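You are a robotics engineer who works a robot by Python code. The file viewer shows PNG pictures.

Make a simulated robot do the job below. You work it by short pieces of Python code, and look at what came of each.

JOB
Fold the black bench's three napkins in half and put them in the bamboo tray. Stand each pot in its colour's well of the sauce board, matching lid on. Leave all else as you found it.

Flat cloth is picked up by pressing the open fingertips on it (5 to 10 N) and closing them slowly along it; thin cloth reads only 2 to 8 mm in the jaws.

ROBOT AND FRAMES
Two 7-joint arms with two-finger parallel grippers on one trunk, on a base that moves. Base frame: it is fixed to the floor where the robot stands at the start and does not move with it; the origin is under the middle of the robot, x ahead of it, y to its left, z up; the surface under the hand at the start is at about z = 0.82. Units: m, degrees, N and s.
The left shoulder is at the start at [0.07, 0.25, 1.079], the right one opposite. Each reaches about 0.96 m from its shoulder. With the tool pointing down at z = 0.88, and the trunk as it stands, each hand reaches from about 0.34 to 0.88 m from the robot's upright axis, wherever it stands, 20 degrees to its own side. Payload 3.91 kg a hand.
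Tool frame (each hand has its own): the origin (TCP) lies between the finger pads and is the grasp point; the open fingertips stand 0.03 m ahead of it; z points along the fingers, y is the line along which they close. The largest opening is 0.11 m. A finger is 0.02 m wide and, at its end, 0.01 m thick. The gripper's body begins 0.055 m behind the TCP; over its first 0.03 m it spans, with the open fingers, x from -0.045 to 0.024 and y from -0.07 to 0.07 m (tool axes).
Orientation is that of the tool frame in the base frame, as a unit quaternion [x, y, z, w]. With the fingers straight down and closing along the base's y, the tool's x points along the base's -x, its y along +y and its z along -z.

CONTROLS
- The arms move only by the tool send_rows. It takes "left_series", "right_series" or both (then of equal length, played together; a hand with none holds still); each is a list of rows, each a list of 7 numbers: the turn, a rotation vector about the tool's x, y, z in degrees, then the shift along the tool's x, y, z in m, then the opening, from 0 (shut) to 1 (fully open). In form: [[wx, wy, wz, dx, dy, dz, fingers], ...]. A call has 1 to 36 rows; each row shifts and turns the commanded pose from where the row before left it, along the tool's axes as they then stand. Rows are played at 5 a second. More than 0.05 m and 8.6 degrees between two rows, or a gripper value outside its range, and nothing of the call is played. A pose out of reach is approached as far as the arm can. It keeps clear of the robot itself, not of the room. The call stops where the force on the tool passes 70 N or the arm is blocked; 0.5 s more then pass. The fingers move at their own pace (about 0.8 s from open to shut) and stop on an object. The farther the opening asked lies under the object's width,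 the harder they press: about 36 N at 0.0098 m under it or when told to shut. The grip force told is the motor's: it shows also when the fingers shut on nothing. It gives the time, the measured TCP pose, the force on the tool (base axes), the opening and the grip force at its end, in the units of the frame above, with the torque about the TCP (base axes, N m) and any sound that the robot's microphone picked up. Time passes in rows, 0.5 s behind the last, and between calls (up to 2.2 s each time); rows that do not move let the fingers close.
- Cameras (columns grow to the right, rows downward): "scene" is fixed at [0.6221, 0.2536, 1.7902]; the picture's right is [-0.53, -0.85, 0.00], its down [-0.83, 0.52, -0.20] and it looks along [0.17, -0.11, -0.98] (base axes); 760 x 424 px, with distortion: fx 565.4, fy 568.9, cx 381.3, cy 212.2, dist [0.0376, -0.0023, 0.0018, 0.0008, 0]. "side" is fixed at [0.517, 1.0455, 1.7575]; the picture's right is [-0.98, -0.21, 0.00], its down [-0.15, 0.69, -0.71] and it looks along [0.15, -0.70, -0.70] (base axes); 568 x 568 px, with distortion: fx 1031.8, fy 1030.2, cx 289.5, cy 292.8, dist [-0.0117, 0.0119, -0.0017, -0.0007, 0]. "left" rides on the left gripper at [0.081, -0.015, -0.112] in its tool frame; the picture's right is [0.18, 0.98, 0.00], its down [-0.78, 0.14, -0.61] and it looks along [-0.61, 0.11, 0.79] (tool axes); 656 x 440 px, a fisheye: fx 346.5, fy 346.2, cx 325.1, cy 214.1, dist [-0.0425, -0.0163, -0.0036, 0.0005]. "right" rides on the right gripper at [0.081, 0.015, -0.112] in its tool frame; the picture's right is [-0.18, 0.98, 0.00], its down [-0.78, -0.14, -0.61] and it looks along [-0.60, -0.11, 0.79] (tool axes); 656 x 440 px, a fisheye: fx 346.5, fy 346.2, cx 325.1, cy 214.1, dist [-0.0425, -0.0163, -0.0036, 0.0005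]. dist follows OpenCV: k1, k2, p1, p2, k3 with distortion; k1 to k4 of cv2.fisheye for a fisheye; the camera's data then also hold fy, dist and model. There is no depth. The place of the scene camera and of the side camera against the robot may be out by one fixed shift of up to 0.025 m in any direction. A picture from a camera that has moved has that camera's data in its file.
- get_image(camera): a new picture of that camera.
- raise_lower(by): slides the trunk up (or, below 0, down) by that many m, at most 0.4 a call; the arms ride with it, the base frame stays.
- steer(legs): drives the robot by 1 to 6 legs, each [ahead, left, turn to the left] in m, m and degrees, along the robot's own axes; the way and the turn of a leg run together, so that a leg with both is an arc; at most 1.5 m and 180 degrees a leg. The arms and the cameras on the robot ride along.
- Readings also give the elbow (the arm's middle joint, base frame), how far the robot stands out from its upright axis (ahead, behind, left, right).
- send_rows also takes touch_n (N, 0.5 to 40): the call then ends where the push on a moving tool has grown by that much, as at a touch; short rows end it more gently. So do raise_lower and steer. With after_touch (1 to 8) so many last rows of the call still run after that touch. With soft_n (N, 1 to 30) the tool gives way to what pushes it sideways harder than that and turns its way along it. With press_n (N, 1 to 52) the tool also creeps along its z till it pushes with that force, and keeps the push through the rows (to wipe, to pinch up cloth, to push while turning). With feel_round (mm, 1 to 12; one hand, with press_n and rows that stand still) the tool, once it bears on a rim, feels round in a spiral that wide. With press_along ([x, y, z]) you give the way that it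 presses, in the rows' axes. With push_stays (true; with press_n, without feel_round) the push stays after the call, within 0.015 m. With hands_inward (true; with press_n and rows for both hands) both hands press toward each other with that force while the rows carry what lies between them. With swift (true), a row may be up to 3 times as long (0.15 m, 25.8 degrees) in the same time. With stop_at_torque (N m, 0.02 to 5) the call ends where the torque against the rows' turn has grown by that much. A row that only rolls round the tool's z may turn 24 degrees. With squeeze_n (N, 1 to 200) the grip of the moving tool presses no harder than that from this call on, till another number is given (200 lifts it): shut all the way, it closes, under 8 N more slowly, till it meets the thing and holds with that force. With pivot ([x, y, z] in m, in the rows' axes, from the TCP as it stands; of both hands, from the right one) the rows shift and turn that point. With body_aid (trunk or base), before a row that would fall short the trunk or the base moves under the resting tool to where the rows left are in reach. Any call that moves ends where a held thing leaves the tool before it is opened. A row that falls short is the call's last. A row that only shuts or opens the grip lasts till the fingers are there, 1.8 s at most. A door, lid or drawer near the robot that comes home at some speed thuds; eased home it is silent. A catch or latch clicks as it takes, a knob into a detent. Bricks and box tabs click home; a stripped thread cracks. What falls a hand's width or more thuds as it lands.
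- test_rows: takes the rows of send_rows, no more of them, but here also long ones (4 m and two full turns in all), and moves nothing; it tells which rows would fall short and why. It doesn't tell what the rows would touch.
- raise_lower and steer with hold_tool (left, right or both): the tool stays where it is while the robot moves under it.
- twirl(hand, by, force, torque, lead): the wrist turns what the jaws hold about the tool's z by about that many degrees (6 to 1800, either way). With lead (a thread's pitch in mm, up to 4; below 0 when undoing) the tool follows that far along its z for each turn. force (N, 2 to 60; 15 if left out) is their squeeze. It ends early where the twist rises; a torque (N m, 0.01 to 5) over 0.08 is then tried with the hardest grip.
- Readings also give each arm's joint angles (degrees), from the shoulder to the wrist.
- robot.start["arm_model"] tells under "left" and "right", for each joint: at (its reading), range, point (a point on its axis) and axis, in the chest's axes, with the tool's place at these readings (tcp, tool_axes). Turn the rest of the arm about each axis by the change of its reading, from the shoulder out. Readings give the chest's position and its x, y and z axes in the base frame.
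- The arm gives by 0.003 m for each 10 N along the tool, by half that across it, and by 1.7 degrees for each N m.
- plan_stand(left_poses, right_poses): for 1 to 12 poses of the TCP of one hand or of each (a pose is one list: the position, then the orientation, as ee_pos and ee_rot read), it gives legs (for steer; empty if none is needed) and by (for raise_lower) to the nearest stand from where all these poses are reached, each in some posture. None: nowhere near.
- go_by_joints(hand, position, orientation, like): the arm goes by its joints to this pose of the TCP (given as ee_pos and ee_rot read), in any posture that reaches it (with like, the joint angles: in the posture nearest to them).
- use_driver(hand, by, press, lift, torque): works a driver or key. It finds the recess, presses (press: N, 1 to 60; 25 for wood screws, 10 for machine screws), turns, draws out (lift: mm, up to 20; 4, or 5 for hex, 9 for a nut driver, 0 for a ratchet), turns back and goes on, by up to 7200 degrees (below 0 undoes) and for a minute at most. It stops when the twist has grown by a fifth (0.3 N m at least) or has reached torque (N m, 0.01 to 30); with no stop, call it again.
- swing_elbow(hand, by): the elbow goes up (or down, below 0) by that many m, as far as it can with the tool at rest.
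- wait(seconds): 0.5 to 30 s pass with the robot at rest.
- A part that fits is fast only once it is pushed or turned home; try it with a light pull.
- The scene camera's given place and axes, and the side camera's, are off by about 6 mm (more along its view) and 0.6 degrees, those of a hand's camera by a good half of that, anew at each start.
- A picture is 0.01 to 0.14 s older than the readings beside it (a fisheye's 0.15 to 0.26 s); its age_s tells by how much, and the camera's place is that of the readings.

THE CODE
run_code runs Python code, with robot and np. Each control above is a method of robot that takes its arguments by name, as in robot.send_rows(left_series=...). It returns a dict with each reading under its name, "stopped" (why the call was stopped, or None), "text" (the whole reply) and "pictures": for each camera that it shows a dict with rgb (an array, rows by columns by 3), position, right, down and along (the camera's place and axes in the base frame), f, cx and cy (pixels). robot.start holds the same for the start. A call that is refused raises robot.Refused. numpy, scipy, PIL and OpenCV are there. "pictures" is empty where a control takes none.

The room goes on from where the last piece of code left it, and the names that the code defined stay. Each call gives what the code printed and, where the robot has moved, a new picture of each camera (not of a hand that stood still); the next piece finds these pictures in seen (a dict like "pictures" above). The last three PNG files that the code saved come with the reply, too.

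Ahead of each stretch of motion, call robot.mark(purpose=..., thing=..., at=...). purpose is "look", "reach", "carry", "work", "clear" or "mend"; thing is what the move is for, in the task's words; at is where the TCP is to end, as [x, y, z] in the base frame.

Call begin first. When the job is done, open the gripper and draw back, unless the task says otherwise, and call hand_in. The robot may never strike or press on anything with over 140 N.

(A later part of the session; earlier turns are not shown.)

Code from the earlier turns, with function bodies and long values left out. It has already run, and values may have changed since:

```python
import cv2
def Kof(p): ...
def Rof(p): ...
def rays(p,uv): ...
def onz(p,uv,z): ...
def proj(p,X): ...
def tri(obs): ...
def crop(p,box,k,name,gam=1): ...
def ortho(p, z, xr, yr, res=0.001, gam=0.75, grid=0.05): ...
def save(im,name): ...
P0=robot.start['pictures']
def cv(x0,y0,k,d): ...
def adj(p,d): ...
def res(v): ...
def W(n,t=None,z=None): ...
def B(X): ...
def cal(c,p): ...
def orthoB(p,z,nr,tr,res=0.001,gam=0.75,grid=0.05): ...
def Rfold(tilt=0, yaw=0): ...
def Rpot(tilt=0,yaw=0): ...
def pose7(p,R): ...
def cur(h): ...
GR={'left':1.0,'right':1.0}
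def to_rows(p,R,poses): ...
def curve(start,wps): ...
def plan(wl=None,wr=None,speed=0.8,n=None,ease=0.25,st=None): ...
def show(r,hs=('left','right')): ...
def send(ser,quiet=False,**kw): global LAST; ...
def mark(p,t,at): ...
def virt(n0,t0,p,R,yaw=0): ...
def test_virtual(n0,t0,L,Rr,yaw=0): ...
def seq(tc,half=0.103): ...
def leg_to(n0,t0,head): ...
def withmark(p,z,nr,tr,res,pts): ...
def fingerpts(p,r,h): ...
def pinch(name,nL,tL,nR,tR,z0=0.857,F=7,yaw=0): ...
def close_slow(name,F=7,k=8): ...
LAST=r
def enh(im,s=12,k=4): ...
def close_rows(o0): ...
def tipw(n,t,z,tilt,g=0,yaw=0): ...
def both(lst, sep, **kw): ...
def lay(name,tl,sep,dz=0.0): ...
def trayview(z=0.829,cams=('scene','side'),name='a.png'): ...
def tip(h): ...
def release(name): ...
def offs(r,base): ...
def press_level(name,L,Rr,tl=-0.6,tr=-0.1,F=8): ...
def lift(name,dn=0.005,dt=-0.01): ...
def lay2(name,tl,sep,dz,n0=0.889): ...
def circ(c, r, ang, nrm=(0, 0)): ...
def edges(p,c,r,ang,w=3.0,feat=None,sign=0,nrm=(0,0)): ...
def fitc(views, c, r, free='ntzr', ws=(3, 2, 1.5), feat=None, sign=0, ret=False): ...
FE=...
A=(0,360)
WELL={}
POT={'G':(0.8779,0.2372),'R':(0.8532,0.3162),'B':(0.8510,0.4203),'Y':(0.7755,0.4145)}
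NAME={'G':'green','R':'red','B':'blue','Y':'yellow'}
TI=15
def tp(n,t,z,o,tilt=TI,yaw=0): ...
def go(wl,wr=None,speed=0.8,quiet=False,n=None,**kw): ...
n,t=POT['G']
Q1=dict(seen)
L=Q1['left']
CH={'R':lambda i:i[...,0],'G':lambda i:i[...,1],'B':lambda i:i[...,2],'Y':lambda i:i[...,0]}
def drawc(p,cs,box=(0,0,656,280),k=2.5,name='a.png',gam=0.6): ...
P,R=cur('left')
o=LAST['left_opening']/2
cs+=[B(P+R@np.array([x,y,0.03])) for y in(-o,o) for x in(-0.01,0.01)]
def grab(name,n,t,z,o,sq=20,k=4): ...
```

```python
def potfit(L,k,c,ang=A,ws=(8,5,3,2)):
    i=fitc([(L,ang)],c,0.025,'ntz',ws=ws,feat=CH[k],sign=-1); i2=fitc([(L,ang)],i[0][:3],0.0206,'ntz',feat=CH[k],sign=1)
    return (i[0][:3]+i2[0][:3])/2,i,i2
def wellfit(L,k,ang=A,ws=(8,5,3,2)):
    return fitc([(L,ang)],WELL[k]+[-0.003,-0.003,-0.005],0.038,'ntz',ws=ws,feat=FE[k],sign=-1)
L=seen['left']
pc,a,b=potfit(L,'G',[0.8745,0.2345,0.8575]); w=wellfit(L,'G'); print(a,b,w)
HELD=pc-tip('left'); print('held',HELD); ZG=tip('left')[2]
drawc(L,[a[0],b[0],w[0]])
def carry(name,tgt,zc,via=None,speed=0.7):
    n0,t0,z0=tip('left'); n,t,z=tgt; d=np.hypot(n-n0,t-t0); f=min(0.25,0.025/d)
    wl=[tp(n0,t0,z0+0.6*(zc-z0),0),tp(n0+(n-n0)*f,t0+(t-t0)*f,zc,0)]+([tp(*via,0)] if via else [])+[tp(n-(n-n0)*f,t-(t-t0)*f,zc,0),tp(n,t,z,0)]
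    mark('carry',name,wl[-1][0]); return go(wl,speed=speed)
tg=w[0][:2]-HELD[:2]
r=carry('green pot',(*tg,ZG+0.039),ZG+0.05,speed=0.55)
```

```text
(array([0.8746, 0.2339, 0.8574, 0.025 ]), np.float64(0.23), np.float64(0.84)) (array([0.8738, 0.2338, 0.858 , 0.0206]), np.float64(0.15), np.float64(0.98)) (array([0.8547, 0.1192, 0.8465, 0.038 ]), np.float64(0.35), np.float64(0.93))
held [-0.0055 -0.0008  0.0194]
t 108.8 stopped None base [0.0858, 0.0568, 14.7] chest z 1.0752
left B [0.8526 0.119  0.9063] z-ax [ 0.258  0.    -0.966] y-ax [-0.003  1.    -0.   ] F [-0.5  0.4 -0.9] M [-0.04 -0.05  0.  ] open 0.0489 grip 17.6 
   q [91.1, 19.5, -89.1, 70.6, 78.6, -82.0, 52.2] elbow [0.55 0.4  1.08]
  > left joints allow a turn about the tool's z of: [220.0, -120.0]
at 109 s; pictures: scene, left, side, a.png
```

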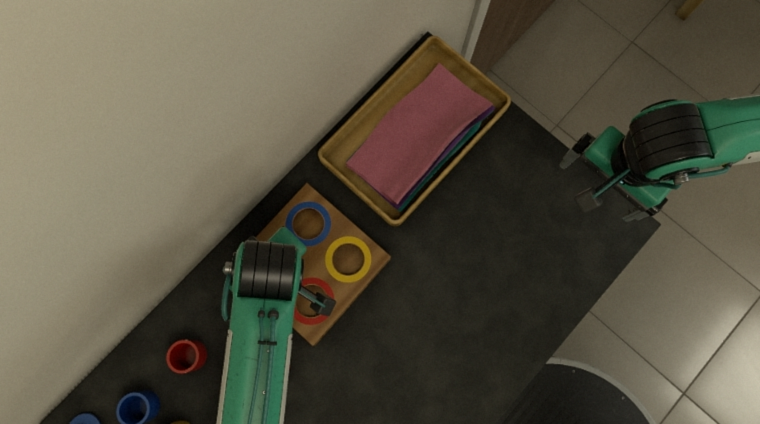

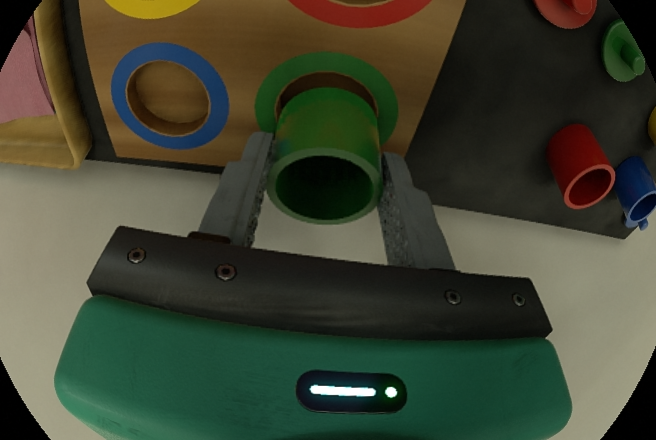

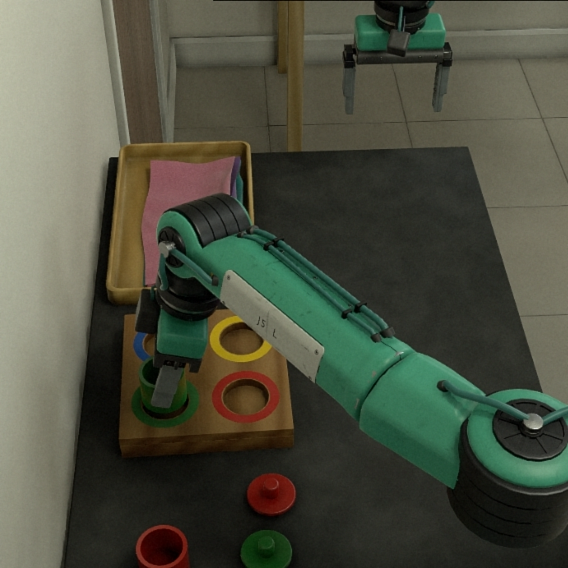

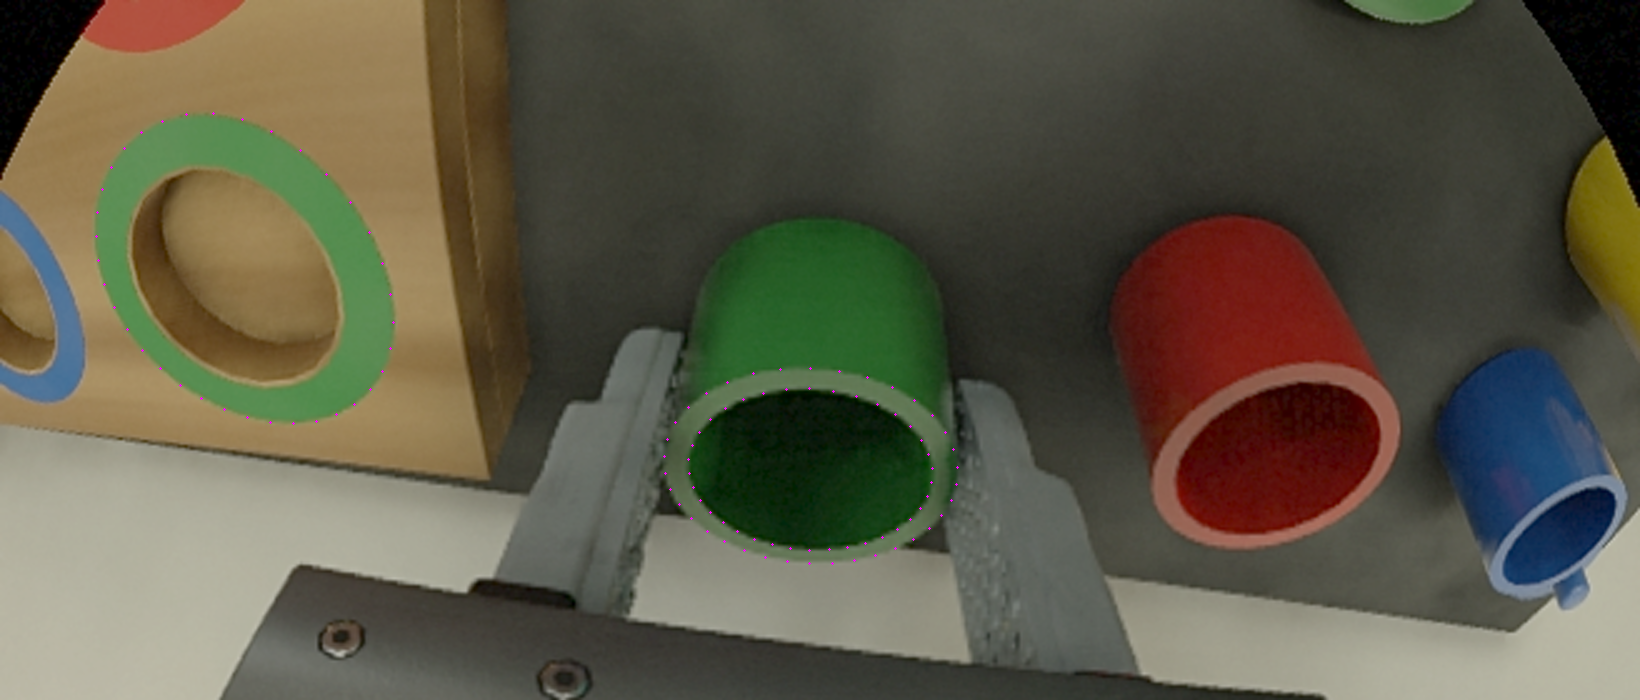

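```python
L=seen['left']
pc,a,b=potfit(L,'G',tip('left')+HELD); w=wellfit(L,'G',(80,280)); wb=wellfit(L,'B'); print(a,b,'\n',w,wb, 'diff',w[0][:3]-pc)
bot=np.r_[pc-[0,0,0.0425],0.025]
drawc(L,[a[0],bot,w[0],wb[0]],box=(90,20,450,240),k=4)
```

```text
(array([0.8594, 0.119 , 0.8914, 0.025 ]), np.float64(0.34), np.float64(0.67)) (array([0.8545, 0.1185, 0.8968, 0.0206]), np.float64(0.14), np.float64(0.94)) 
 (array([0.8536, 0.1168, 0.8443, 0.038 ]), np.float64(0.12), np.float64(1.0)) (array([0.8566, 0.0264, 0.8444, 0.038 ]), np.float64(0.24), np.float64(1.0)) diff [-0.0033 -0.002  -0.0498]
at 109 s; pictures: a.png
```

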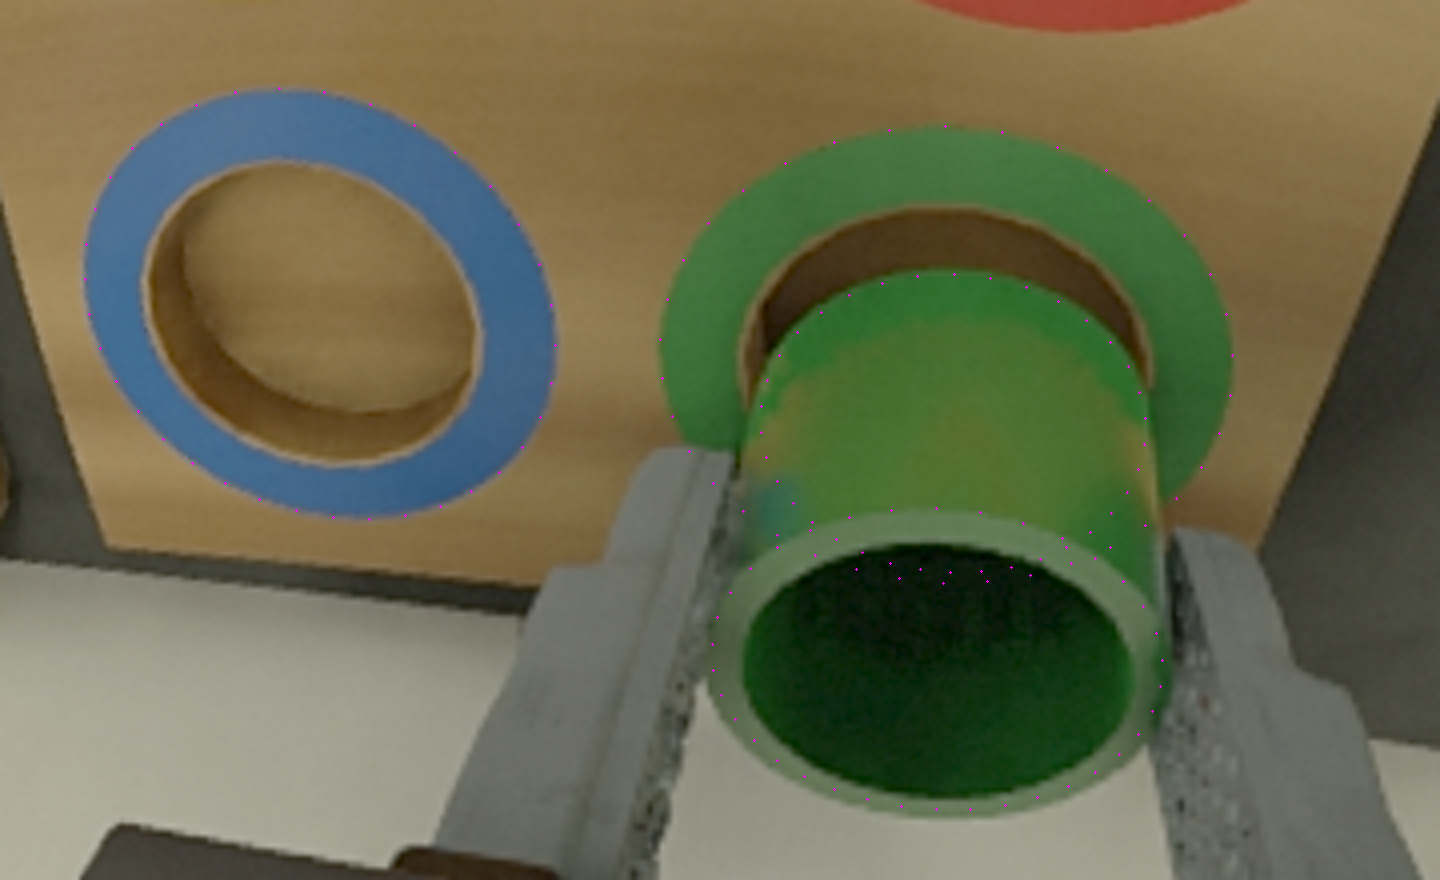

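```python
def setdown(name,dn,dt,depth,tn=4,first=0.004):
    n,t,z=tip('left'); p,R=cur('left'); RR=Rpot(TI)
    zs=np.linspace(z-first,z-depth-0.003,max(2,int(np.ceil((depth+0.003-first)/0.005))+1))
    ps=[tp(n+dn,t+dt,zz,0) for zz in zs]
    mark('carry',name,tp(n+dn,t+dt,z-depth,0)[0])
    r=send({'left_series':to_rows(p,R,ps)},touch_n=tn); print('went down',z-tip('left')[2],'expected',depth); return r
r=setdown('green pot',-0.001,-0.0016,0.0215)
```

```text
t 110.1 stopped stopped in row 4 (left hand): the force on the tool changed by as much as was asked; the commanded pose now lies on the row's line, as far along as the tool got base [0.0858, 0.0568, 14.7] chest z 1.0752
left B [0.8514 0.1175 0.8998] z-ax [ 0.26   0.    -0.966] y-ax [-0.003  1.    -0.001] F [-0.7  1.  -0.3] M [-0.04 -0.03 -0.01] open 0.0489 grip 17.6 
   q [90.4, 19.4, -89.0, 70.8, 78.0, -81.7, 52.5] elbow [0.55 0.4  1.08]
  > left joints allow a turn about the tool's z of: [220.0, -120.0]
  > stopped in row 4 (left hand): the force on the tool changed by as much as was asked; the commanded pose now lies on the row's line, as far along as the tool got
went down 0.006484732748036959 expected 0.0215
at 110 s; pictures: scene, left, side
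```

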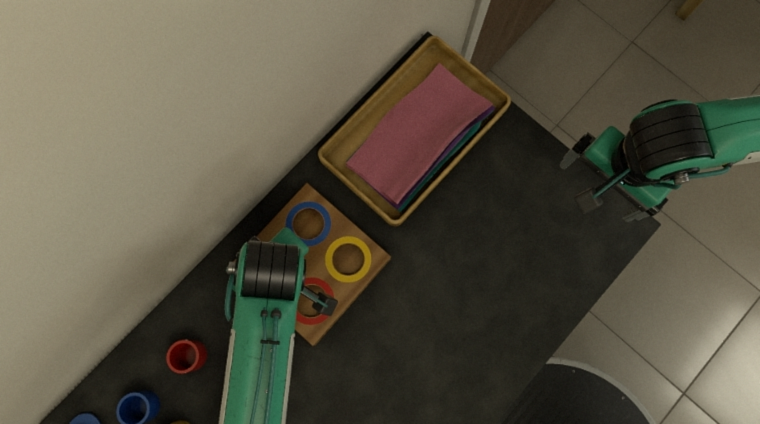

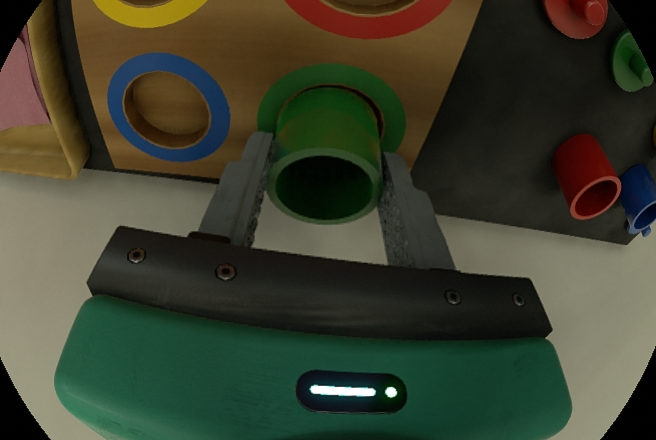

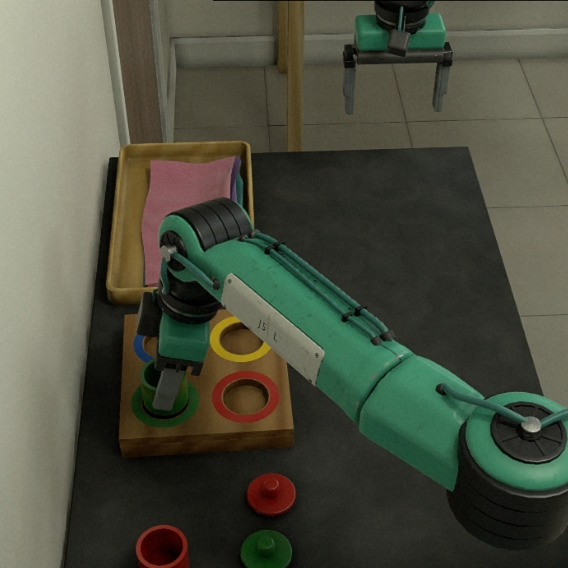

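```python
L=seen['left']; Q2=dict(seen)
b=fitc([(L,A)],tip('left')+HELD,0.0206,'ntz',ws=(5,3,2),feat=CH['G'],sign=1); w=wellfit(L,'G',(80,280)); wb=wellfit(L,'B'); print(b,'\n',w,wb)
print('bottom',fitc([(L,(115,245))],b[0][:3]-[0,0,0.0425],0.025,'nt',ws=(3,2),feat=FE['G'],sign=-1))
crop(L,(240,50,420,230),6,'a.png',0.55); crop(seen['side'],(120,340,220,440),8,'b.png',0.55)
```

```text
(array([0.8535, 0.1169, 0.8902, 0.0206]), np.float64(0.14), np.float64(0.94)) 
 (array([0.8534, 0.1184, 0.8474, 0.038 ]), np.float64(0.13), np.float64(1.0)) (array([0.8562, 0.0281, 0.848 , 0.038 ]), np.float64(0.25), np.float64(0.99))
bottom (array([0.8536, 0.117 , 0.8477, 0.025 ]), np.float64(0.13), np.float64(1.0))
at 110 s; pictures: a.png, b.png
```

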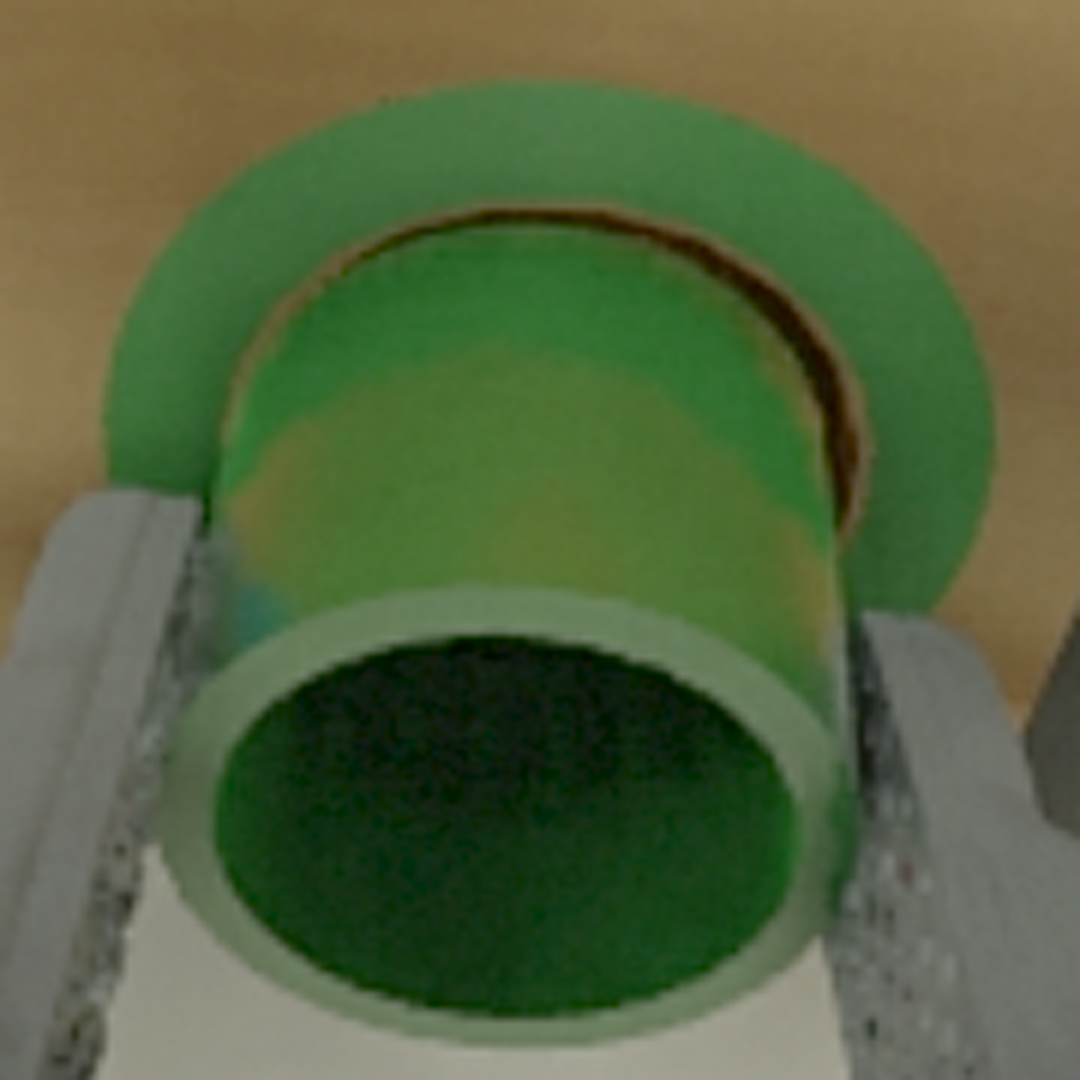

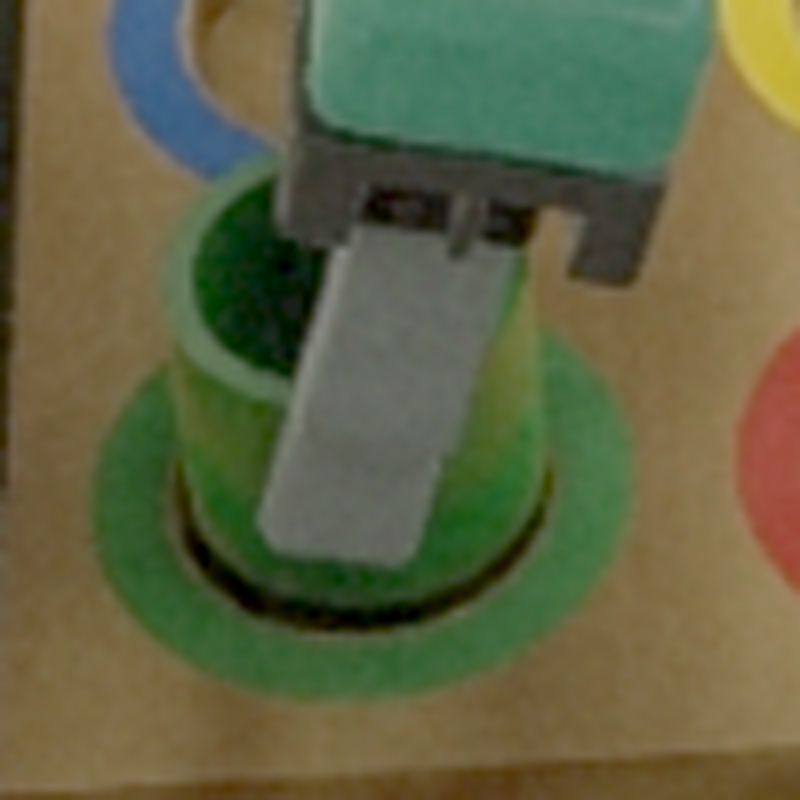

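```python
n,t,z=tip('left')
ps=[tp(n-0.0002,t+0.0014,z+0.0005,0),tp(n-0.0002,t+0.0014,z-0.002,0)]+[tp(n-0.0002,t+0.0014,z-d,0) for d in(0.006,0.010,0.013,0.016)]
mark('carry','green pot',tp(n,t+0.0014,z-0.012,0)[0])
r=send({'left_series':to_rows(*cur('left'),ps)},touch_n=4); print(z-tip('left')[2])
```

```text
t 111.9 stopped stopped in row 6 (left hand): the force on the tool changed by as much as was asked; the commanded pose now lies on the row's line, as far along as the tool got base [0.0858, 0.0568, 14.7] chest z 1.0751
left B [0.8527 0.1191 0.8894] z-ax [ 0.26  -0.001 -0.966] y-ax [0.005 1.    0.   ] F [-0.2  0.3  0.3] M [-0.   -0.09  0.01] open 0.0489 grip 16.6 
   q [89.5, 19.5, -89.0, 70.6, 77.4, -81.0, 51.8] elbow [0.55 0.4  1.07]
  > left joints allow a turn about the tool's z of: [220.0, -120.0]
  > stopped in row 6 (left hand): the force on the tool changed by as much as was asked; the commanded pose now lies on the row's line, as far along as the tool got
0.010398935918616847
at 112 s; pictures: scene, left, side
```

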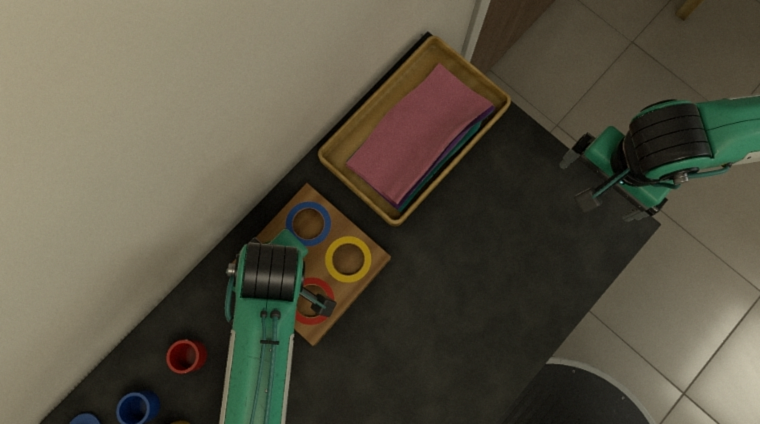

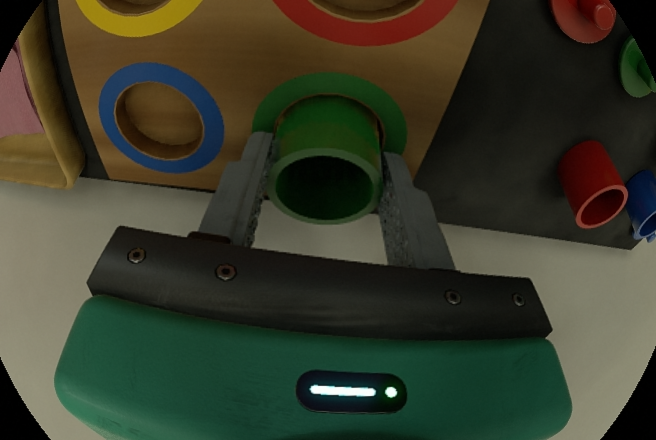

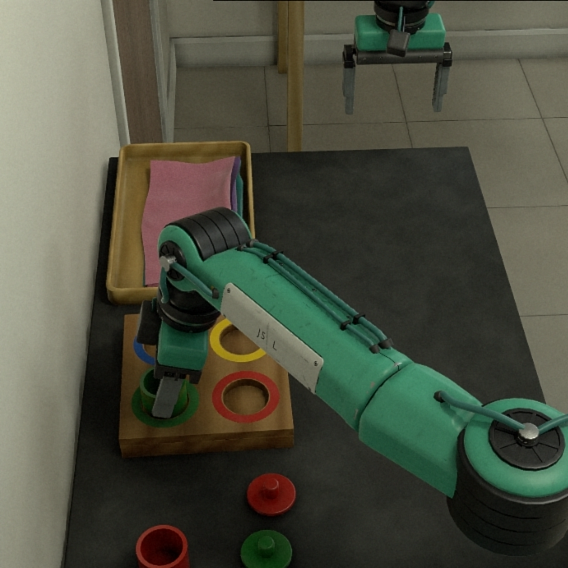

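```python
def fresh(c='left'): return robot.get_image(camera=c)['pictures'][c]
L=fresh(); wb=wellfit(L,'B'); 
print('well floor',wb[0],fitc([(L,(-70,40))],wb[0][:3]-[0,0,0.010],0.0263,'z',ws=(4,2)))
def leave_to(name,nxt,n,t,z,o_rel,o_next,zc):
    n0,t0,z0=tip('left')
    mark('clear',name,tp(n0,t0,zc,o_rel)[0])
    d=np.hypot(n-n0,t-t0); f=min(0.25,0.03/d)
    ser=plan([tp(n0,t0,z0+0.75*(zc-z0),o_rel),tp(n0+(n-n0)*f,t0+(t-t0)*f,zc,o_rel),tp(n-(n-n0)*f*1.5,t-(t-t0)*f*1.5,max(z+0.008,(zc+z)/2),o_next),tp(n,t,z,o_next)],speed=0.75,st={'left':(*cur('left'),o_rel/0.11)})
    rows=ser['left_series']; tt=robot.test_rows(left_series=rows)['text']
    if not tt.startswith('every'): raise RuntimeError(tt)
    r=send({'left_series':[[0,0,0,0,0,0,o_rel/0.11]]},quiet=True)
    mark('reach',nxt,tp(n,t,z-0.035,o_next)[0])
    return send(ser)
n,t=POT['B']
r=leave_to('green pot','blue pot',n+0.001,t-0.003,0.875,0.066,0.067,0.90)
```

```text
well floor [0.8571 0.029  0.8468 0.038 ] (array([0.8571, 0.029 , 0.8345, 0.0263]), np.float64(0.19), np.float64(0.93))
t 116.1 stopped None base [0.0858, 0.0568, 14.7] chest z 1.0759
left B [0.8437 0.4171 0.9029] z-ax [ 0.258  0.002 -0.966] y-ax [-0.003  1.     0.002] F [-0.2  0.1 -0.1] M [ 0.   -0.03  0.01] open 0.0659 grip 0.1 
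   q [89.1, 48.0, -86.4, 74.7, 81.6, -79.1, 27.6] elbow [0.45 0.57 1.07]
  > left joints allow a turn about the tool's z of: [200.0, -140.0]
at 116 s; pictures: scene, left, side
```

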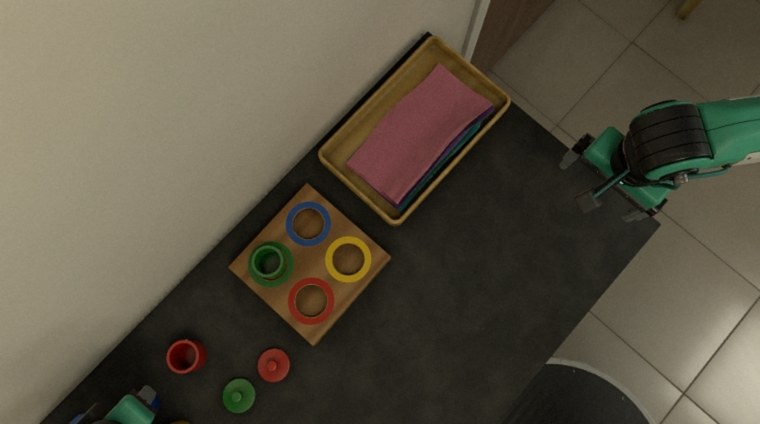

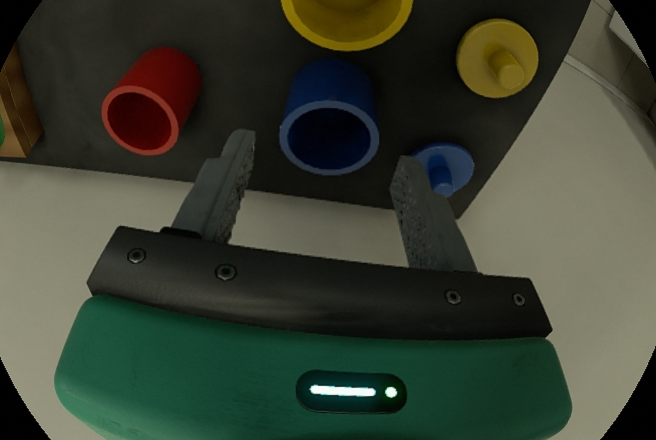

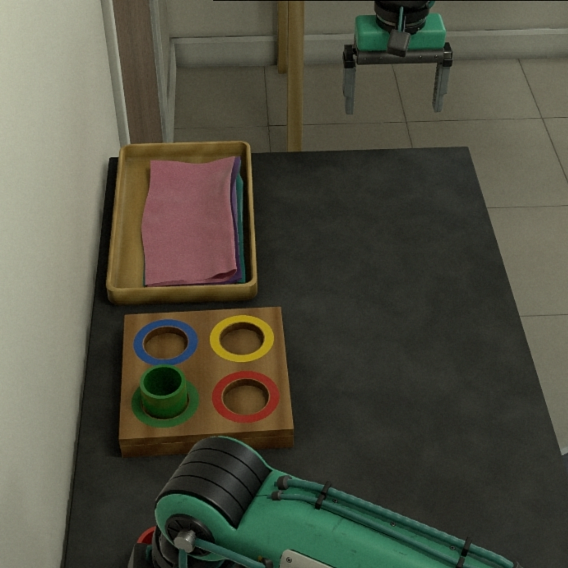

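```python
sc,sd=cal('scene',seen['scene']),cal('side',seen['side'])
print('green rim',fitc([(sc,A),(sd,A)],[0.8575,0.1218,0.883],0.0206,'ntz',feat=CH['G'],sign=1))
for k in'BRY': print(k,fitc([(sc,A),(sd,A)],WELL[k],0.038,'ntz',feat=FE[k],sign=-1)[0][:3]-WELL[k])
print('floor',fitc([(sd,(-150,-30))],WELL['R']-[0,0,0.011],0.0265,'z',ws=(4,2)),fitc([(sd,(-150,-30))],WELL['Y']-[0,0,0.011],0.0265,'z',ws=(4,2)))
def rim(L,k,c): return fitc([(L,A)],c,0.0206,'ntz',ws=(8,5,3,2),feat=CH[k],sign=1)
L=fresh(); b=rim(L,'B',[POT['B'][0]-0.003,POT['B'][1]-0.003,0.8578]); print(b,tip('left'))
drawc(L,[b[0]]); crop(seen['side'],(120,340,220,440),8,'b.png',0.55)
```

```text
green rim (array([0.858 , 0.121 , 0.8846, 0.0206]), np.float64(0.12), np.float64(1.0))
B [-0. -0. -0.]
R [-0.     -0.0001 -0.0001]
Y [ 0. -0.  0.]
floor (array([0.7676, 0.1191, 0.8392, 0.0265]), np.float64(0.09), np.float64(1.0)) (array([0.7704, 0.0292, 0.8396, 0.0265]), np.float64(0.15), np.float64(0.96))
(array([0.8477, 0.4175, 0.8582, 0.0206]), np.float64(0.13), np.float64(0.94)) [0.8515 0.4172 0.8739]
at 116 s; pictures: a.png, b.png
```

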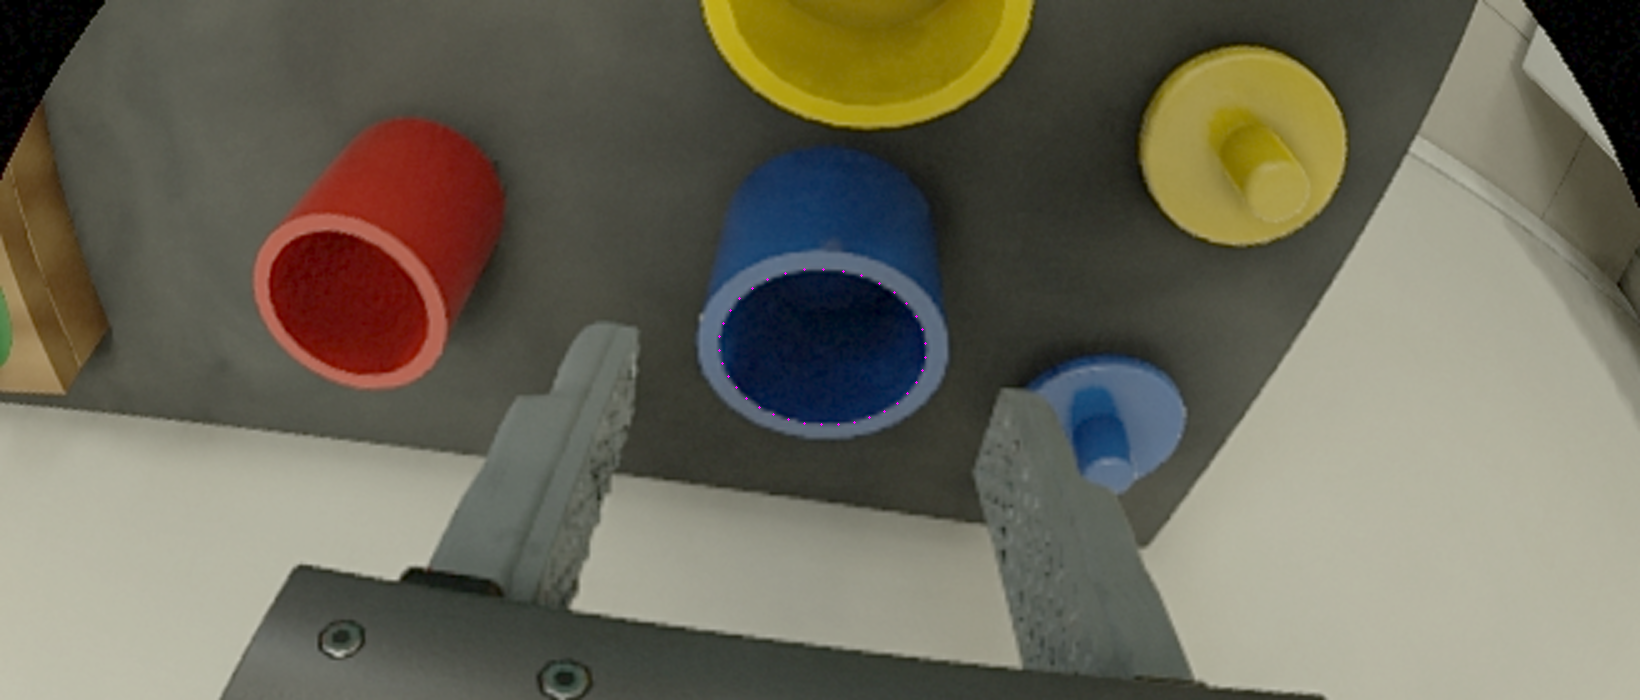

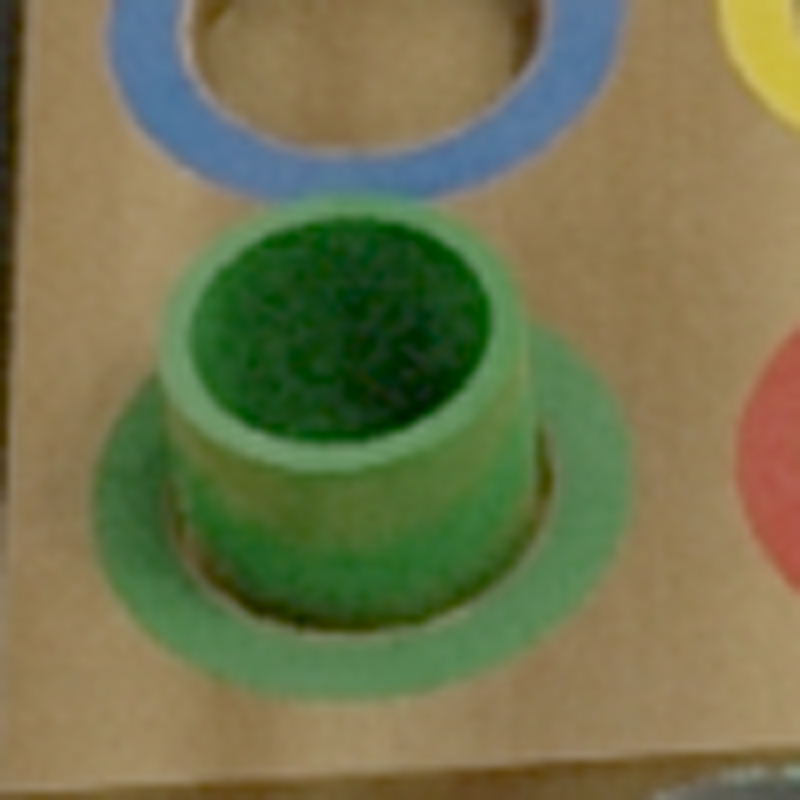

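```python
for nm,p,k,ang in(('Q2',Q2['left'],'B',(-110,50)),('Q1',Q1['left'],'G',(-120,40))):
    w=wellfit(p,k)[0]
    print(nm,w,fitc([(p,ang)],w[:3]-[0,0,0.012],0.0263,'zr',ws=(3,2),feat=lambda i:i[...,0],sign=-1), 'lip',fitc([(p,(-80,20))],w[:3],0.026,'r',ws=(1.5,1.2),feat=lambda i:i[...,0],sign=1))
crop(Q2['left'],(100,45,240,170),9,'a.png',0.6)
crop(P0['side'],(200,360,300,460),10,'b.png',0.6)
```

```text
Q2 [0.8562 0.0281 0.848  0.038 ] (array([0.8562, 0.0281, 0.8362, 0.0259]), np.float64(0.23), np.float64(0.97)) lip (array([0.8562, 0.0281, 0.848 , 0.0254]), np.float64(0.18), np.float64(1.0))
Q1 [0.8545 0.1186 0.8467 0.038 ] (array([0.8545, 0.1186, 0.8351, 0.0256]), np.float64(0.24), np.float64(0.94)) lip (array([0.8545, 0.1186, 0.8467, 0.0255]), np.float64(0.19), np.float64(1.0))
at 116 s; pictures: a.png, b.png
```

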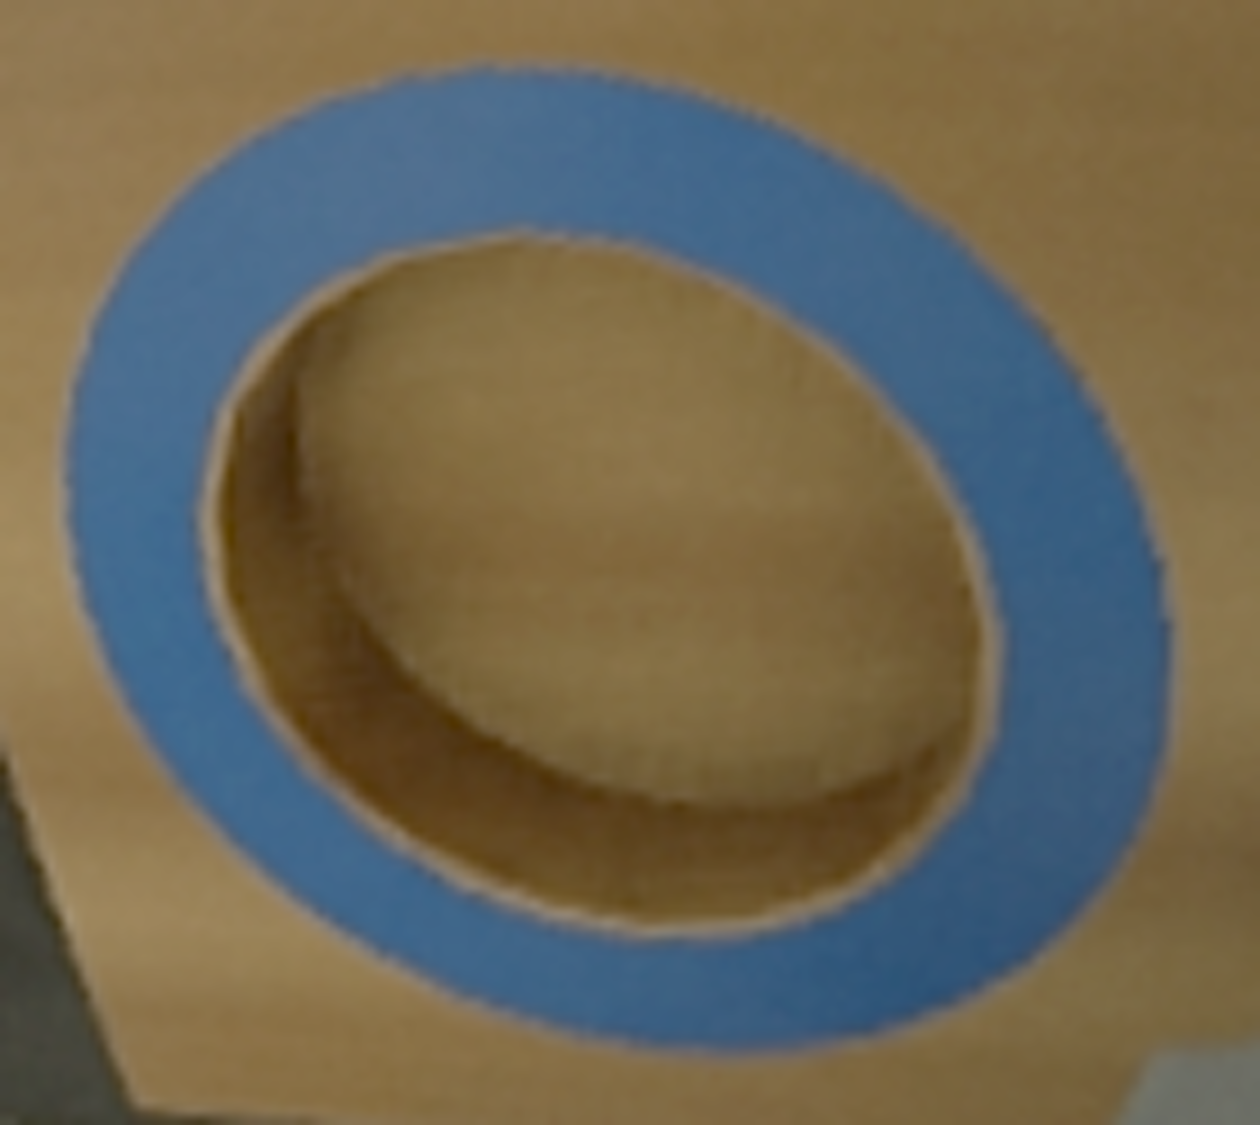

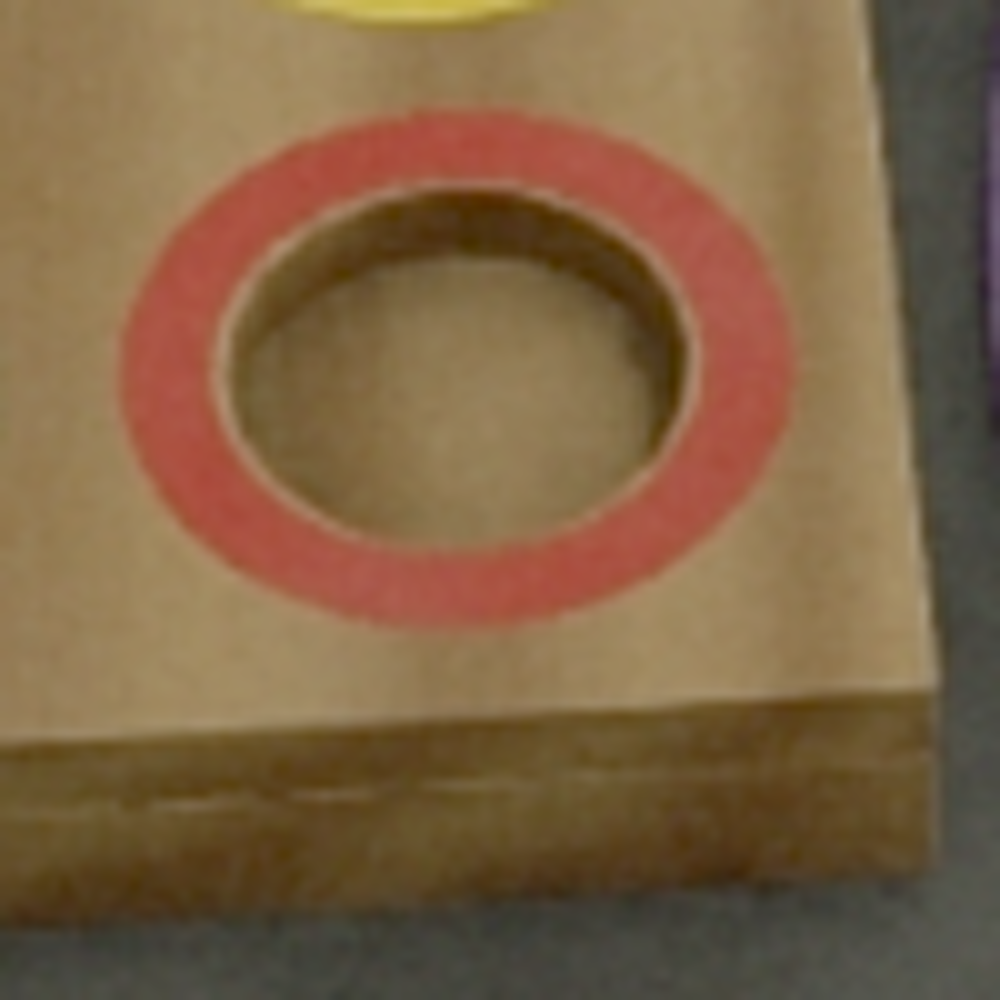

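```python
def pick_and_carry(k,b,zc_add,via=None):
    global HELD,ZG
    nm=NAME[k]+' pot'
    r=grab(nm,b[0]+0.006,b[1]+0.0005,b[2]-0.0195,GR['left']*0.11)
    assert 0.046<r['left_opening']<0.052
    L=fresh(); c=rim(L,k,b[:3]); HELD=c[0][:3]-tip('left'); ZG=tip('left')[2]; print('held',HELD,c[1:])
    tg=WELL[k][:2]+[-0.0036,-0.0033]-HELD[:2]
    return carry(nm,(*tg,ZG+0.038),ZG+zc_add,via=via,speed=0.7)
b=b[0]
nm='blue pot'
r=grab(nm,b[0]+0.006,b[1]+0.0005,b[2]-0.0195,0.066)
assert 0.046<r['left_opening']<0.052
L=fresh(); c=rim(L,'B',b[:3]); HELD=c[0][:3]-tip('left'); ZG=tip('left')[2]; print('held',HELD,c[1:])
tg=WELL['B'][:2]+[-0.0036,-0.0033]-HELD[:2]
n0,t0,z0=tip('left')
wl=[tp(n0,t0,z0+0.03,0),tp(n0,t0-0.035,z0+0.062,0),tp(n0+0.003,0.24,z0+0.08,0),tp(tg[0],0.09,z0+0.08,0),tp(tg[0],tg[1]+0.008,z0+0.068,0),tp(tg[0],tg[1],z0+0.038,0)]
mark('carry',nm,wl[-1][0]); r=go(wl,speed=0.7)
```

```text
t 118.1 stopped None base [0.0858, 0.0568, 14.7] chest z 1.0759
left B [0.8454 0.4178 0.8678] z-ax [ 0.261 -0.005 -0.965] y-ax [ 0.005  1.    -0.004] F [0.1 0.9 0.1] M [-0.03 -0.03 -0.02] open 0.0495 grip 13.8 
   q [85.8, 47.9, -86.3, 74.1, 80.4, -75.8, 26.9] elbow [0.45 0.57 1.06]
  > left_mean force: [-0.33, 0.47, 0.03]
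  > right_mean force: [0.12, 0.22, -0.23]
  > left joints allow a turn about the tool's z of: [200.0, -140.0]
held [-0.0063 -0.0003  0.0199] (np.float64(0.25), np.float64(0.96))
t 122.7 stopped None base [0.0858, 0.0568, 14.7] chest z 1.076
left B [0.8568 0.0299 0.9052] z-ax [ 0.254  0.003 -0.967] y-ax [-0.001  1.     0.002] F [-0.6  0.6 -0.9] M [-0.07 -0.07 -0.01] open 0.0493 grip 17.4 
   q [90.4, 7.7, -88.0, 60.7, 77.3, -83.1, 53.9] elbow [0.57 0.31 1.08]
  > left joints allow a turn about the tool's z of: [220.0, -120.0]
at 123 s; pictures: scene, left, side
```

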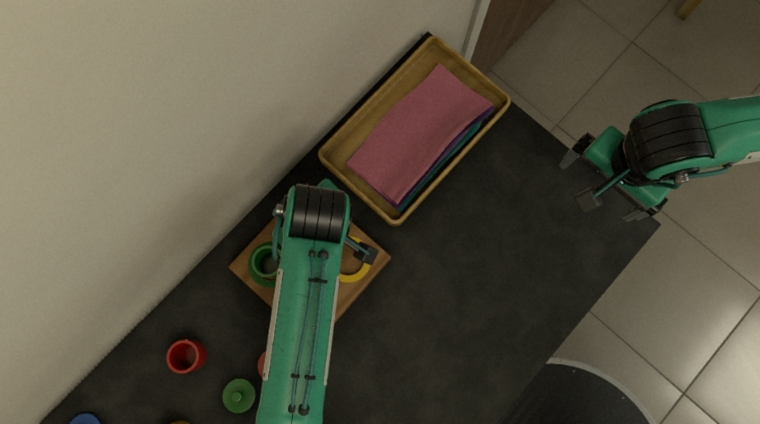

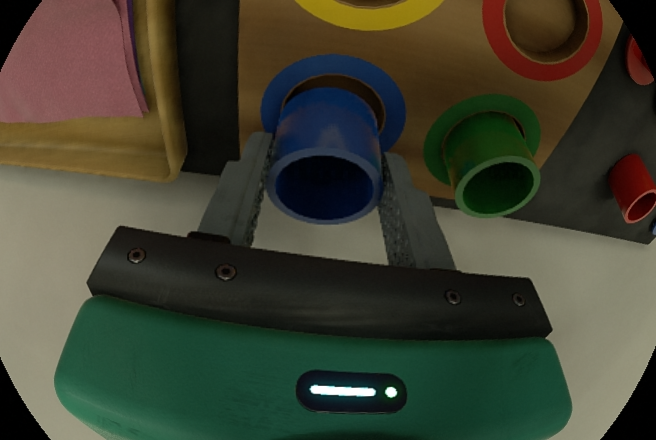

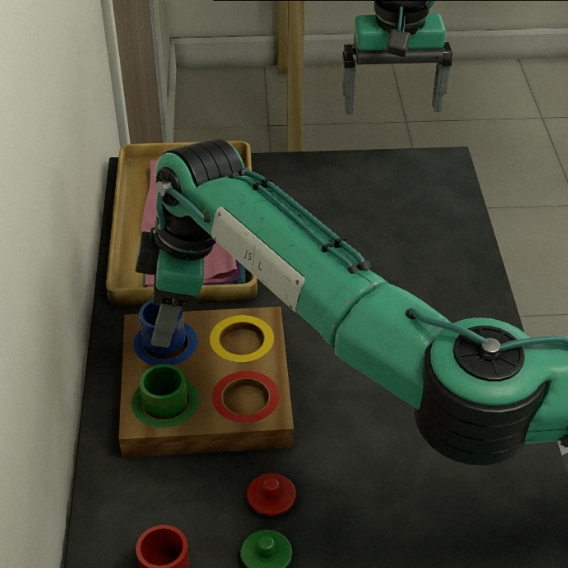

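```python
def align(k,show_=True):
    L=fresh(); b=rim(L,k,tip('left')+HELD); w=wellfit(L,k,(80,280))
    bt=fitc([(L,(115,245))],b[0][:3]-[0,0,0.0425],0.025,'nt',ws=(3,2),feat=FE[k],sign=-1)
    print('rim',b,'\nbottom',bt,'\nwell',w,'\ndiff rim',w[0][:3]-b[0][:3],'diff bottom',w[0][:3]-bt[0][:3],'cam vs seen',B(L['position']-seen['left']['position']))
    if show_: drawc(L,[b[0],bt[0],w[0]],box=(220,30,440,240),k=4)
    return w[0][:3]-b[0][:3],w[0][:3]-bt[0][:3]
d1,d2=align('B')
```

```text
rim (array([0.8589, 0.0292, 0.8956, 0.0206]), np.float64(0.24), np.float64(0.95)) 
bottom (array([0.8589, 0.0287, 0.8531, 0.025 ]), np.float64(0.23), np.float64(0.79)) 
well (array([0.8566, 0.0312, 0.8466, 0.038 ]), np.float64(0.12), np.float64(1.0)) 
diff rim [-0.0023  0.002  -0.049 ] diff bottom [-0.0022  0.0025 -0.0065] cam vs seen [0. 0. 0.]
at 123 s; pictures: a.png
```

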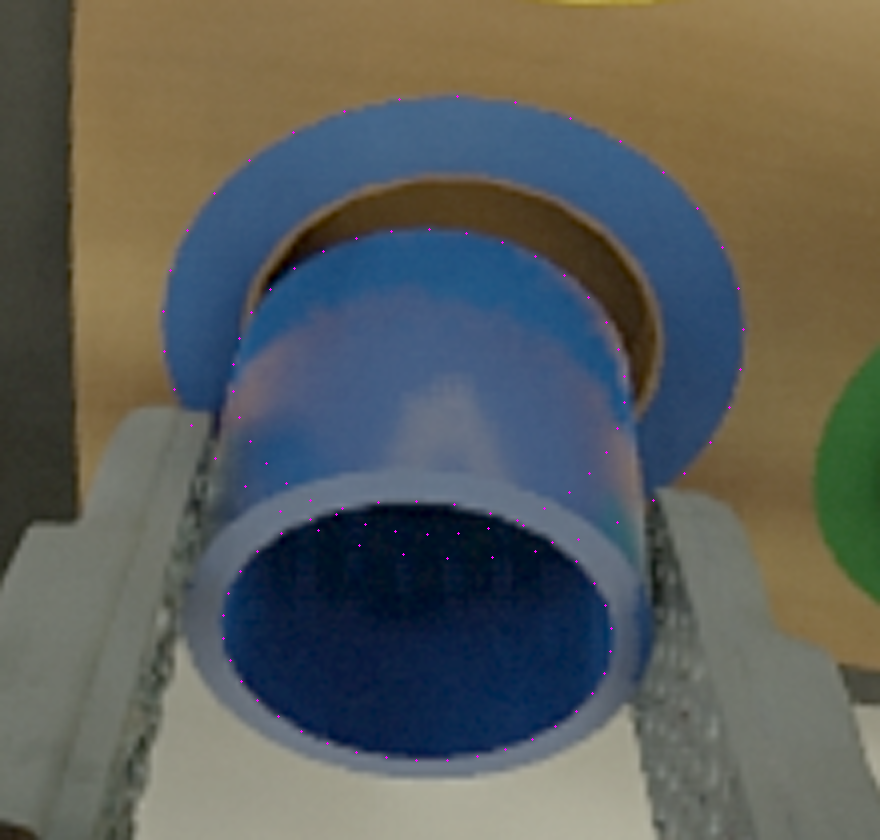

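```python
def moves(ds,g=0.0):
    R=cur('left')[1]
    return [[0,0,0]+[float(x) for x in R.T@W(d)]+[g] for d in ds]
def lower(name,dn,dt,gap,depth,tn):
    z=tip('left')[2]
    ds=[(dn,dt,-0.25*gap),(0,0,-0.25*gap)]; rest=0.5*gap+depth+0.006; k=int(np.ceil(rest/0.005)); ds+=[(0,0,-rest/k)]*k
    mark('carry',name,cur('left')[0]+W(dn,dt,-gap-depth))
    r=send({'left_series':moves(ds)},touch_n=tn); print('went down',z-tip('left')[2],'gap',gap); return r
r=lower('blue pot',-0.0022,0.0023,0.0065,0.012,12)
```

```text
t 124.8 stopped stopped in row 7 (left hand): the force on the tool changed by as much as was asked; the commanded pose now lies on the row's line, as far along as the tool got base [0.0858, 0.0568, 14.7] chest z 1.0744
left B [0.855  0.0315 0.8894] z-ax [ 0.258 -0.002 -0.966] y-ax [-0.003  1.    -0.002] F [0.2 0.3 0. ] M [-0.04 -0.1   0.01] open 0.0493 grip 17.8 
   q [90.0, 8.3, -89.7, 61.8, 77.5, -81.3, 54.9] elbow [0.57 0.32 1.07]
  > left joints allow a turn about the tool's z of: [220.0, -120.0]
  > stopped in row 7 (left hand): the force on the tool changed by as much as was asked; the commanded pose now lies on the row's line, as far along as the tool got
went down 0.01577406521051561 gap 0.0065
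at 125 s; pictures: scene, left, side
```

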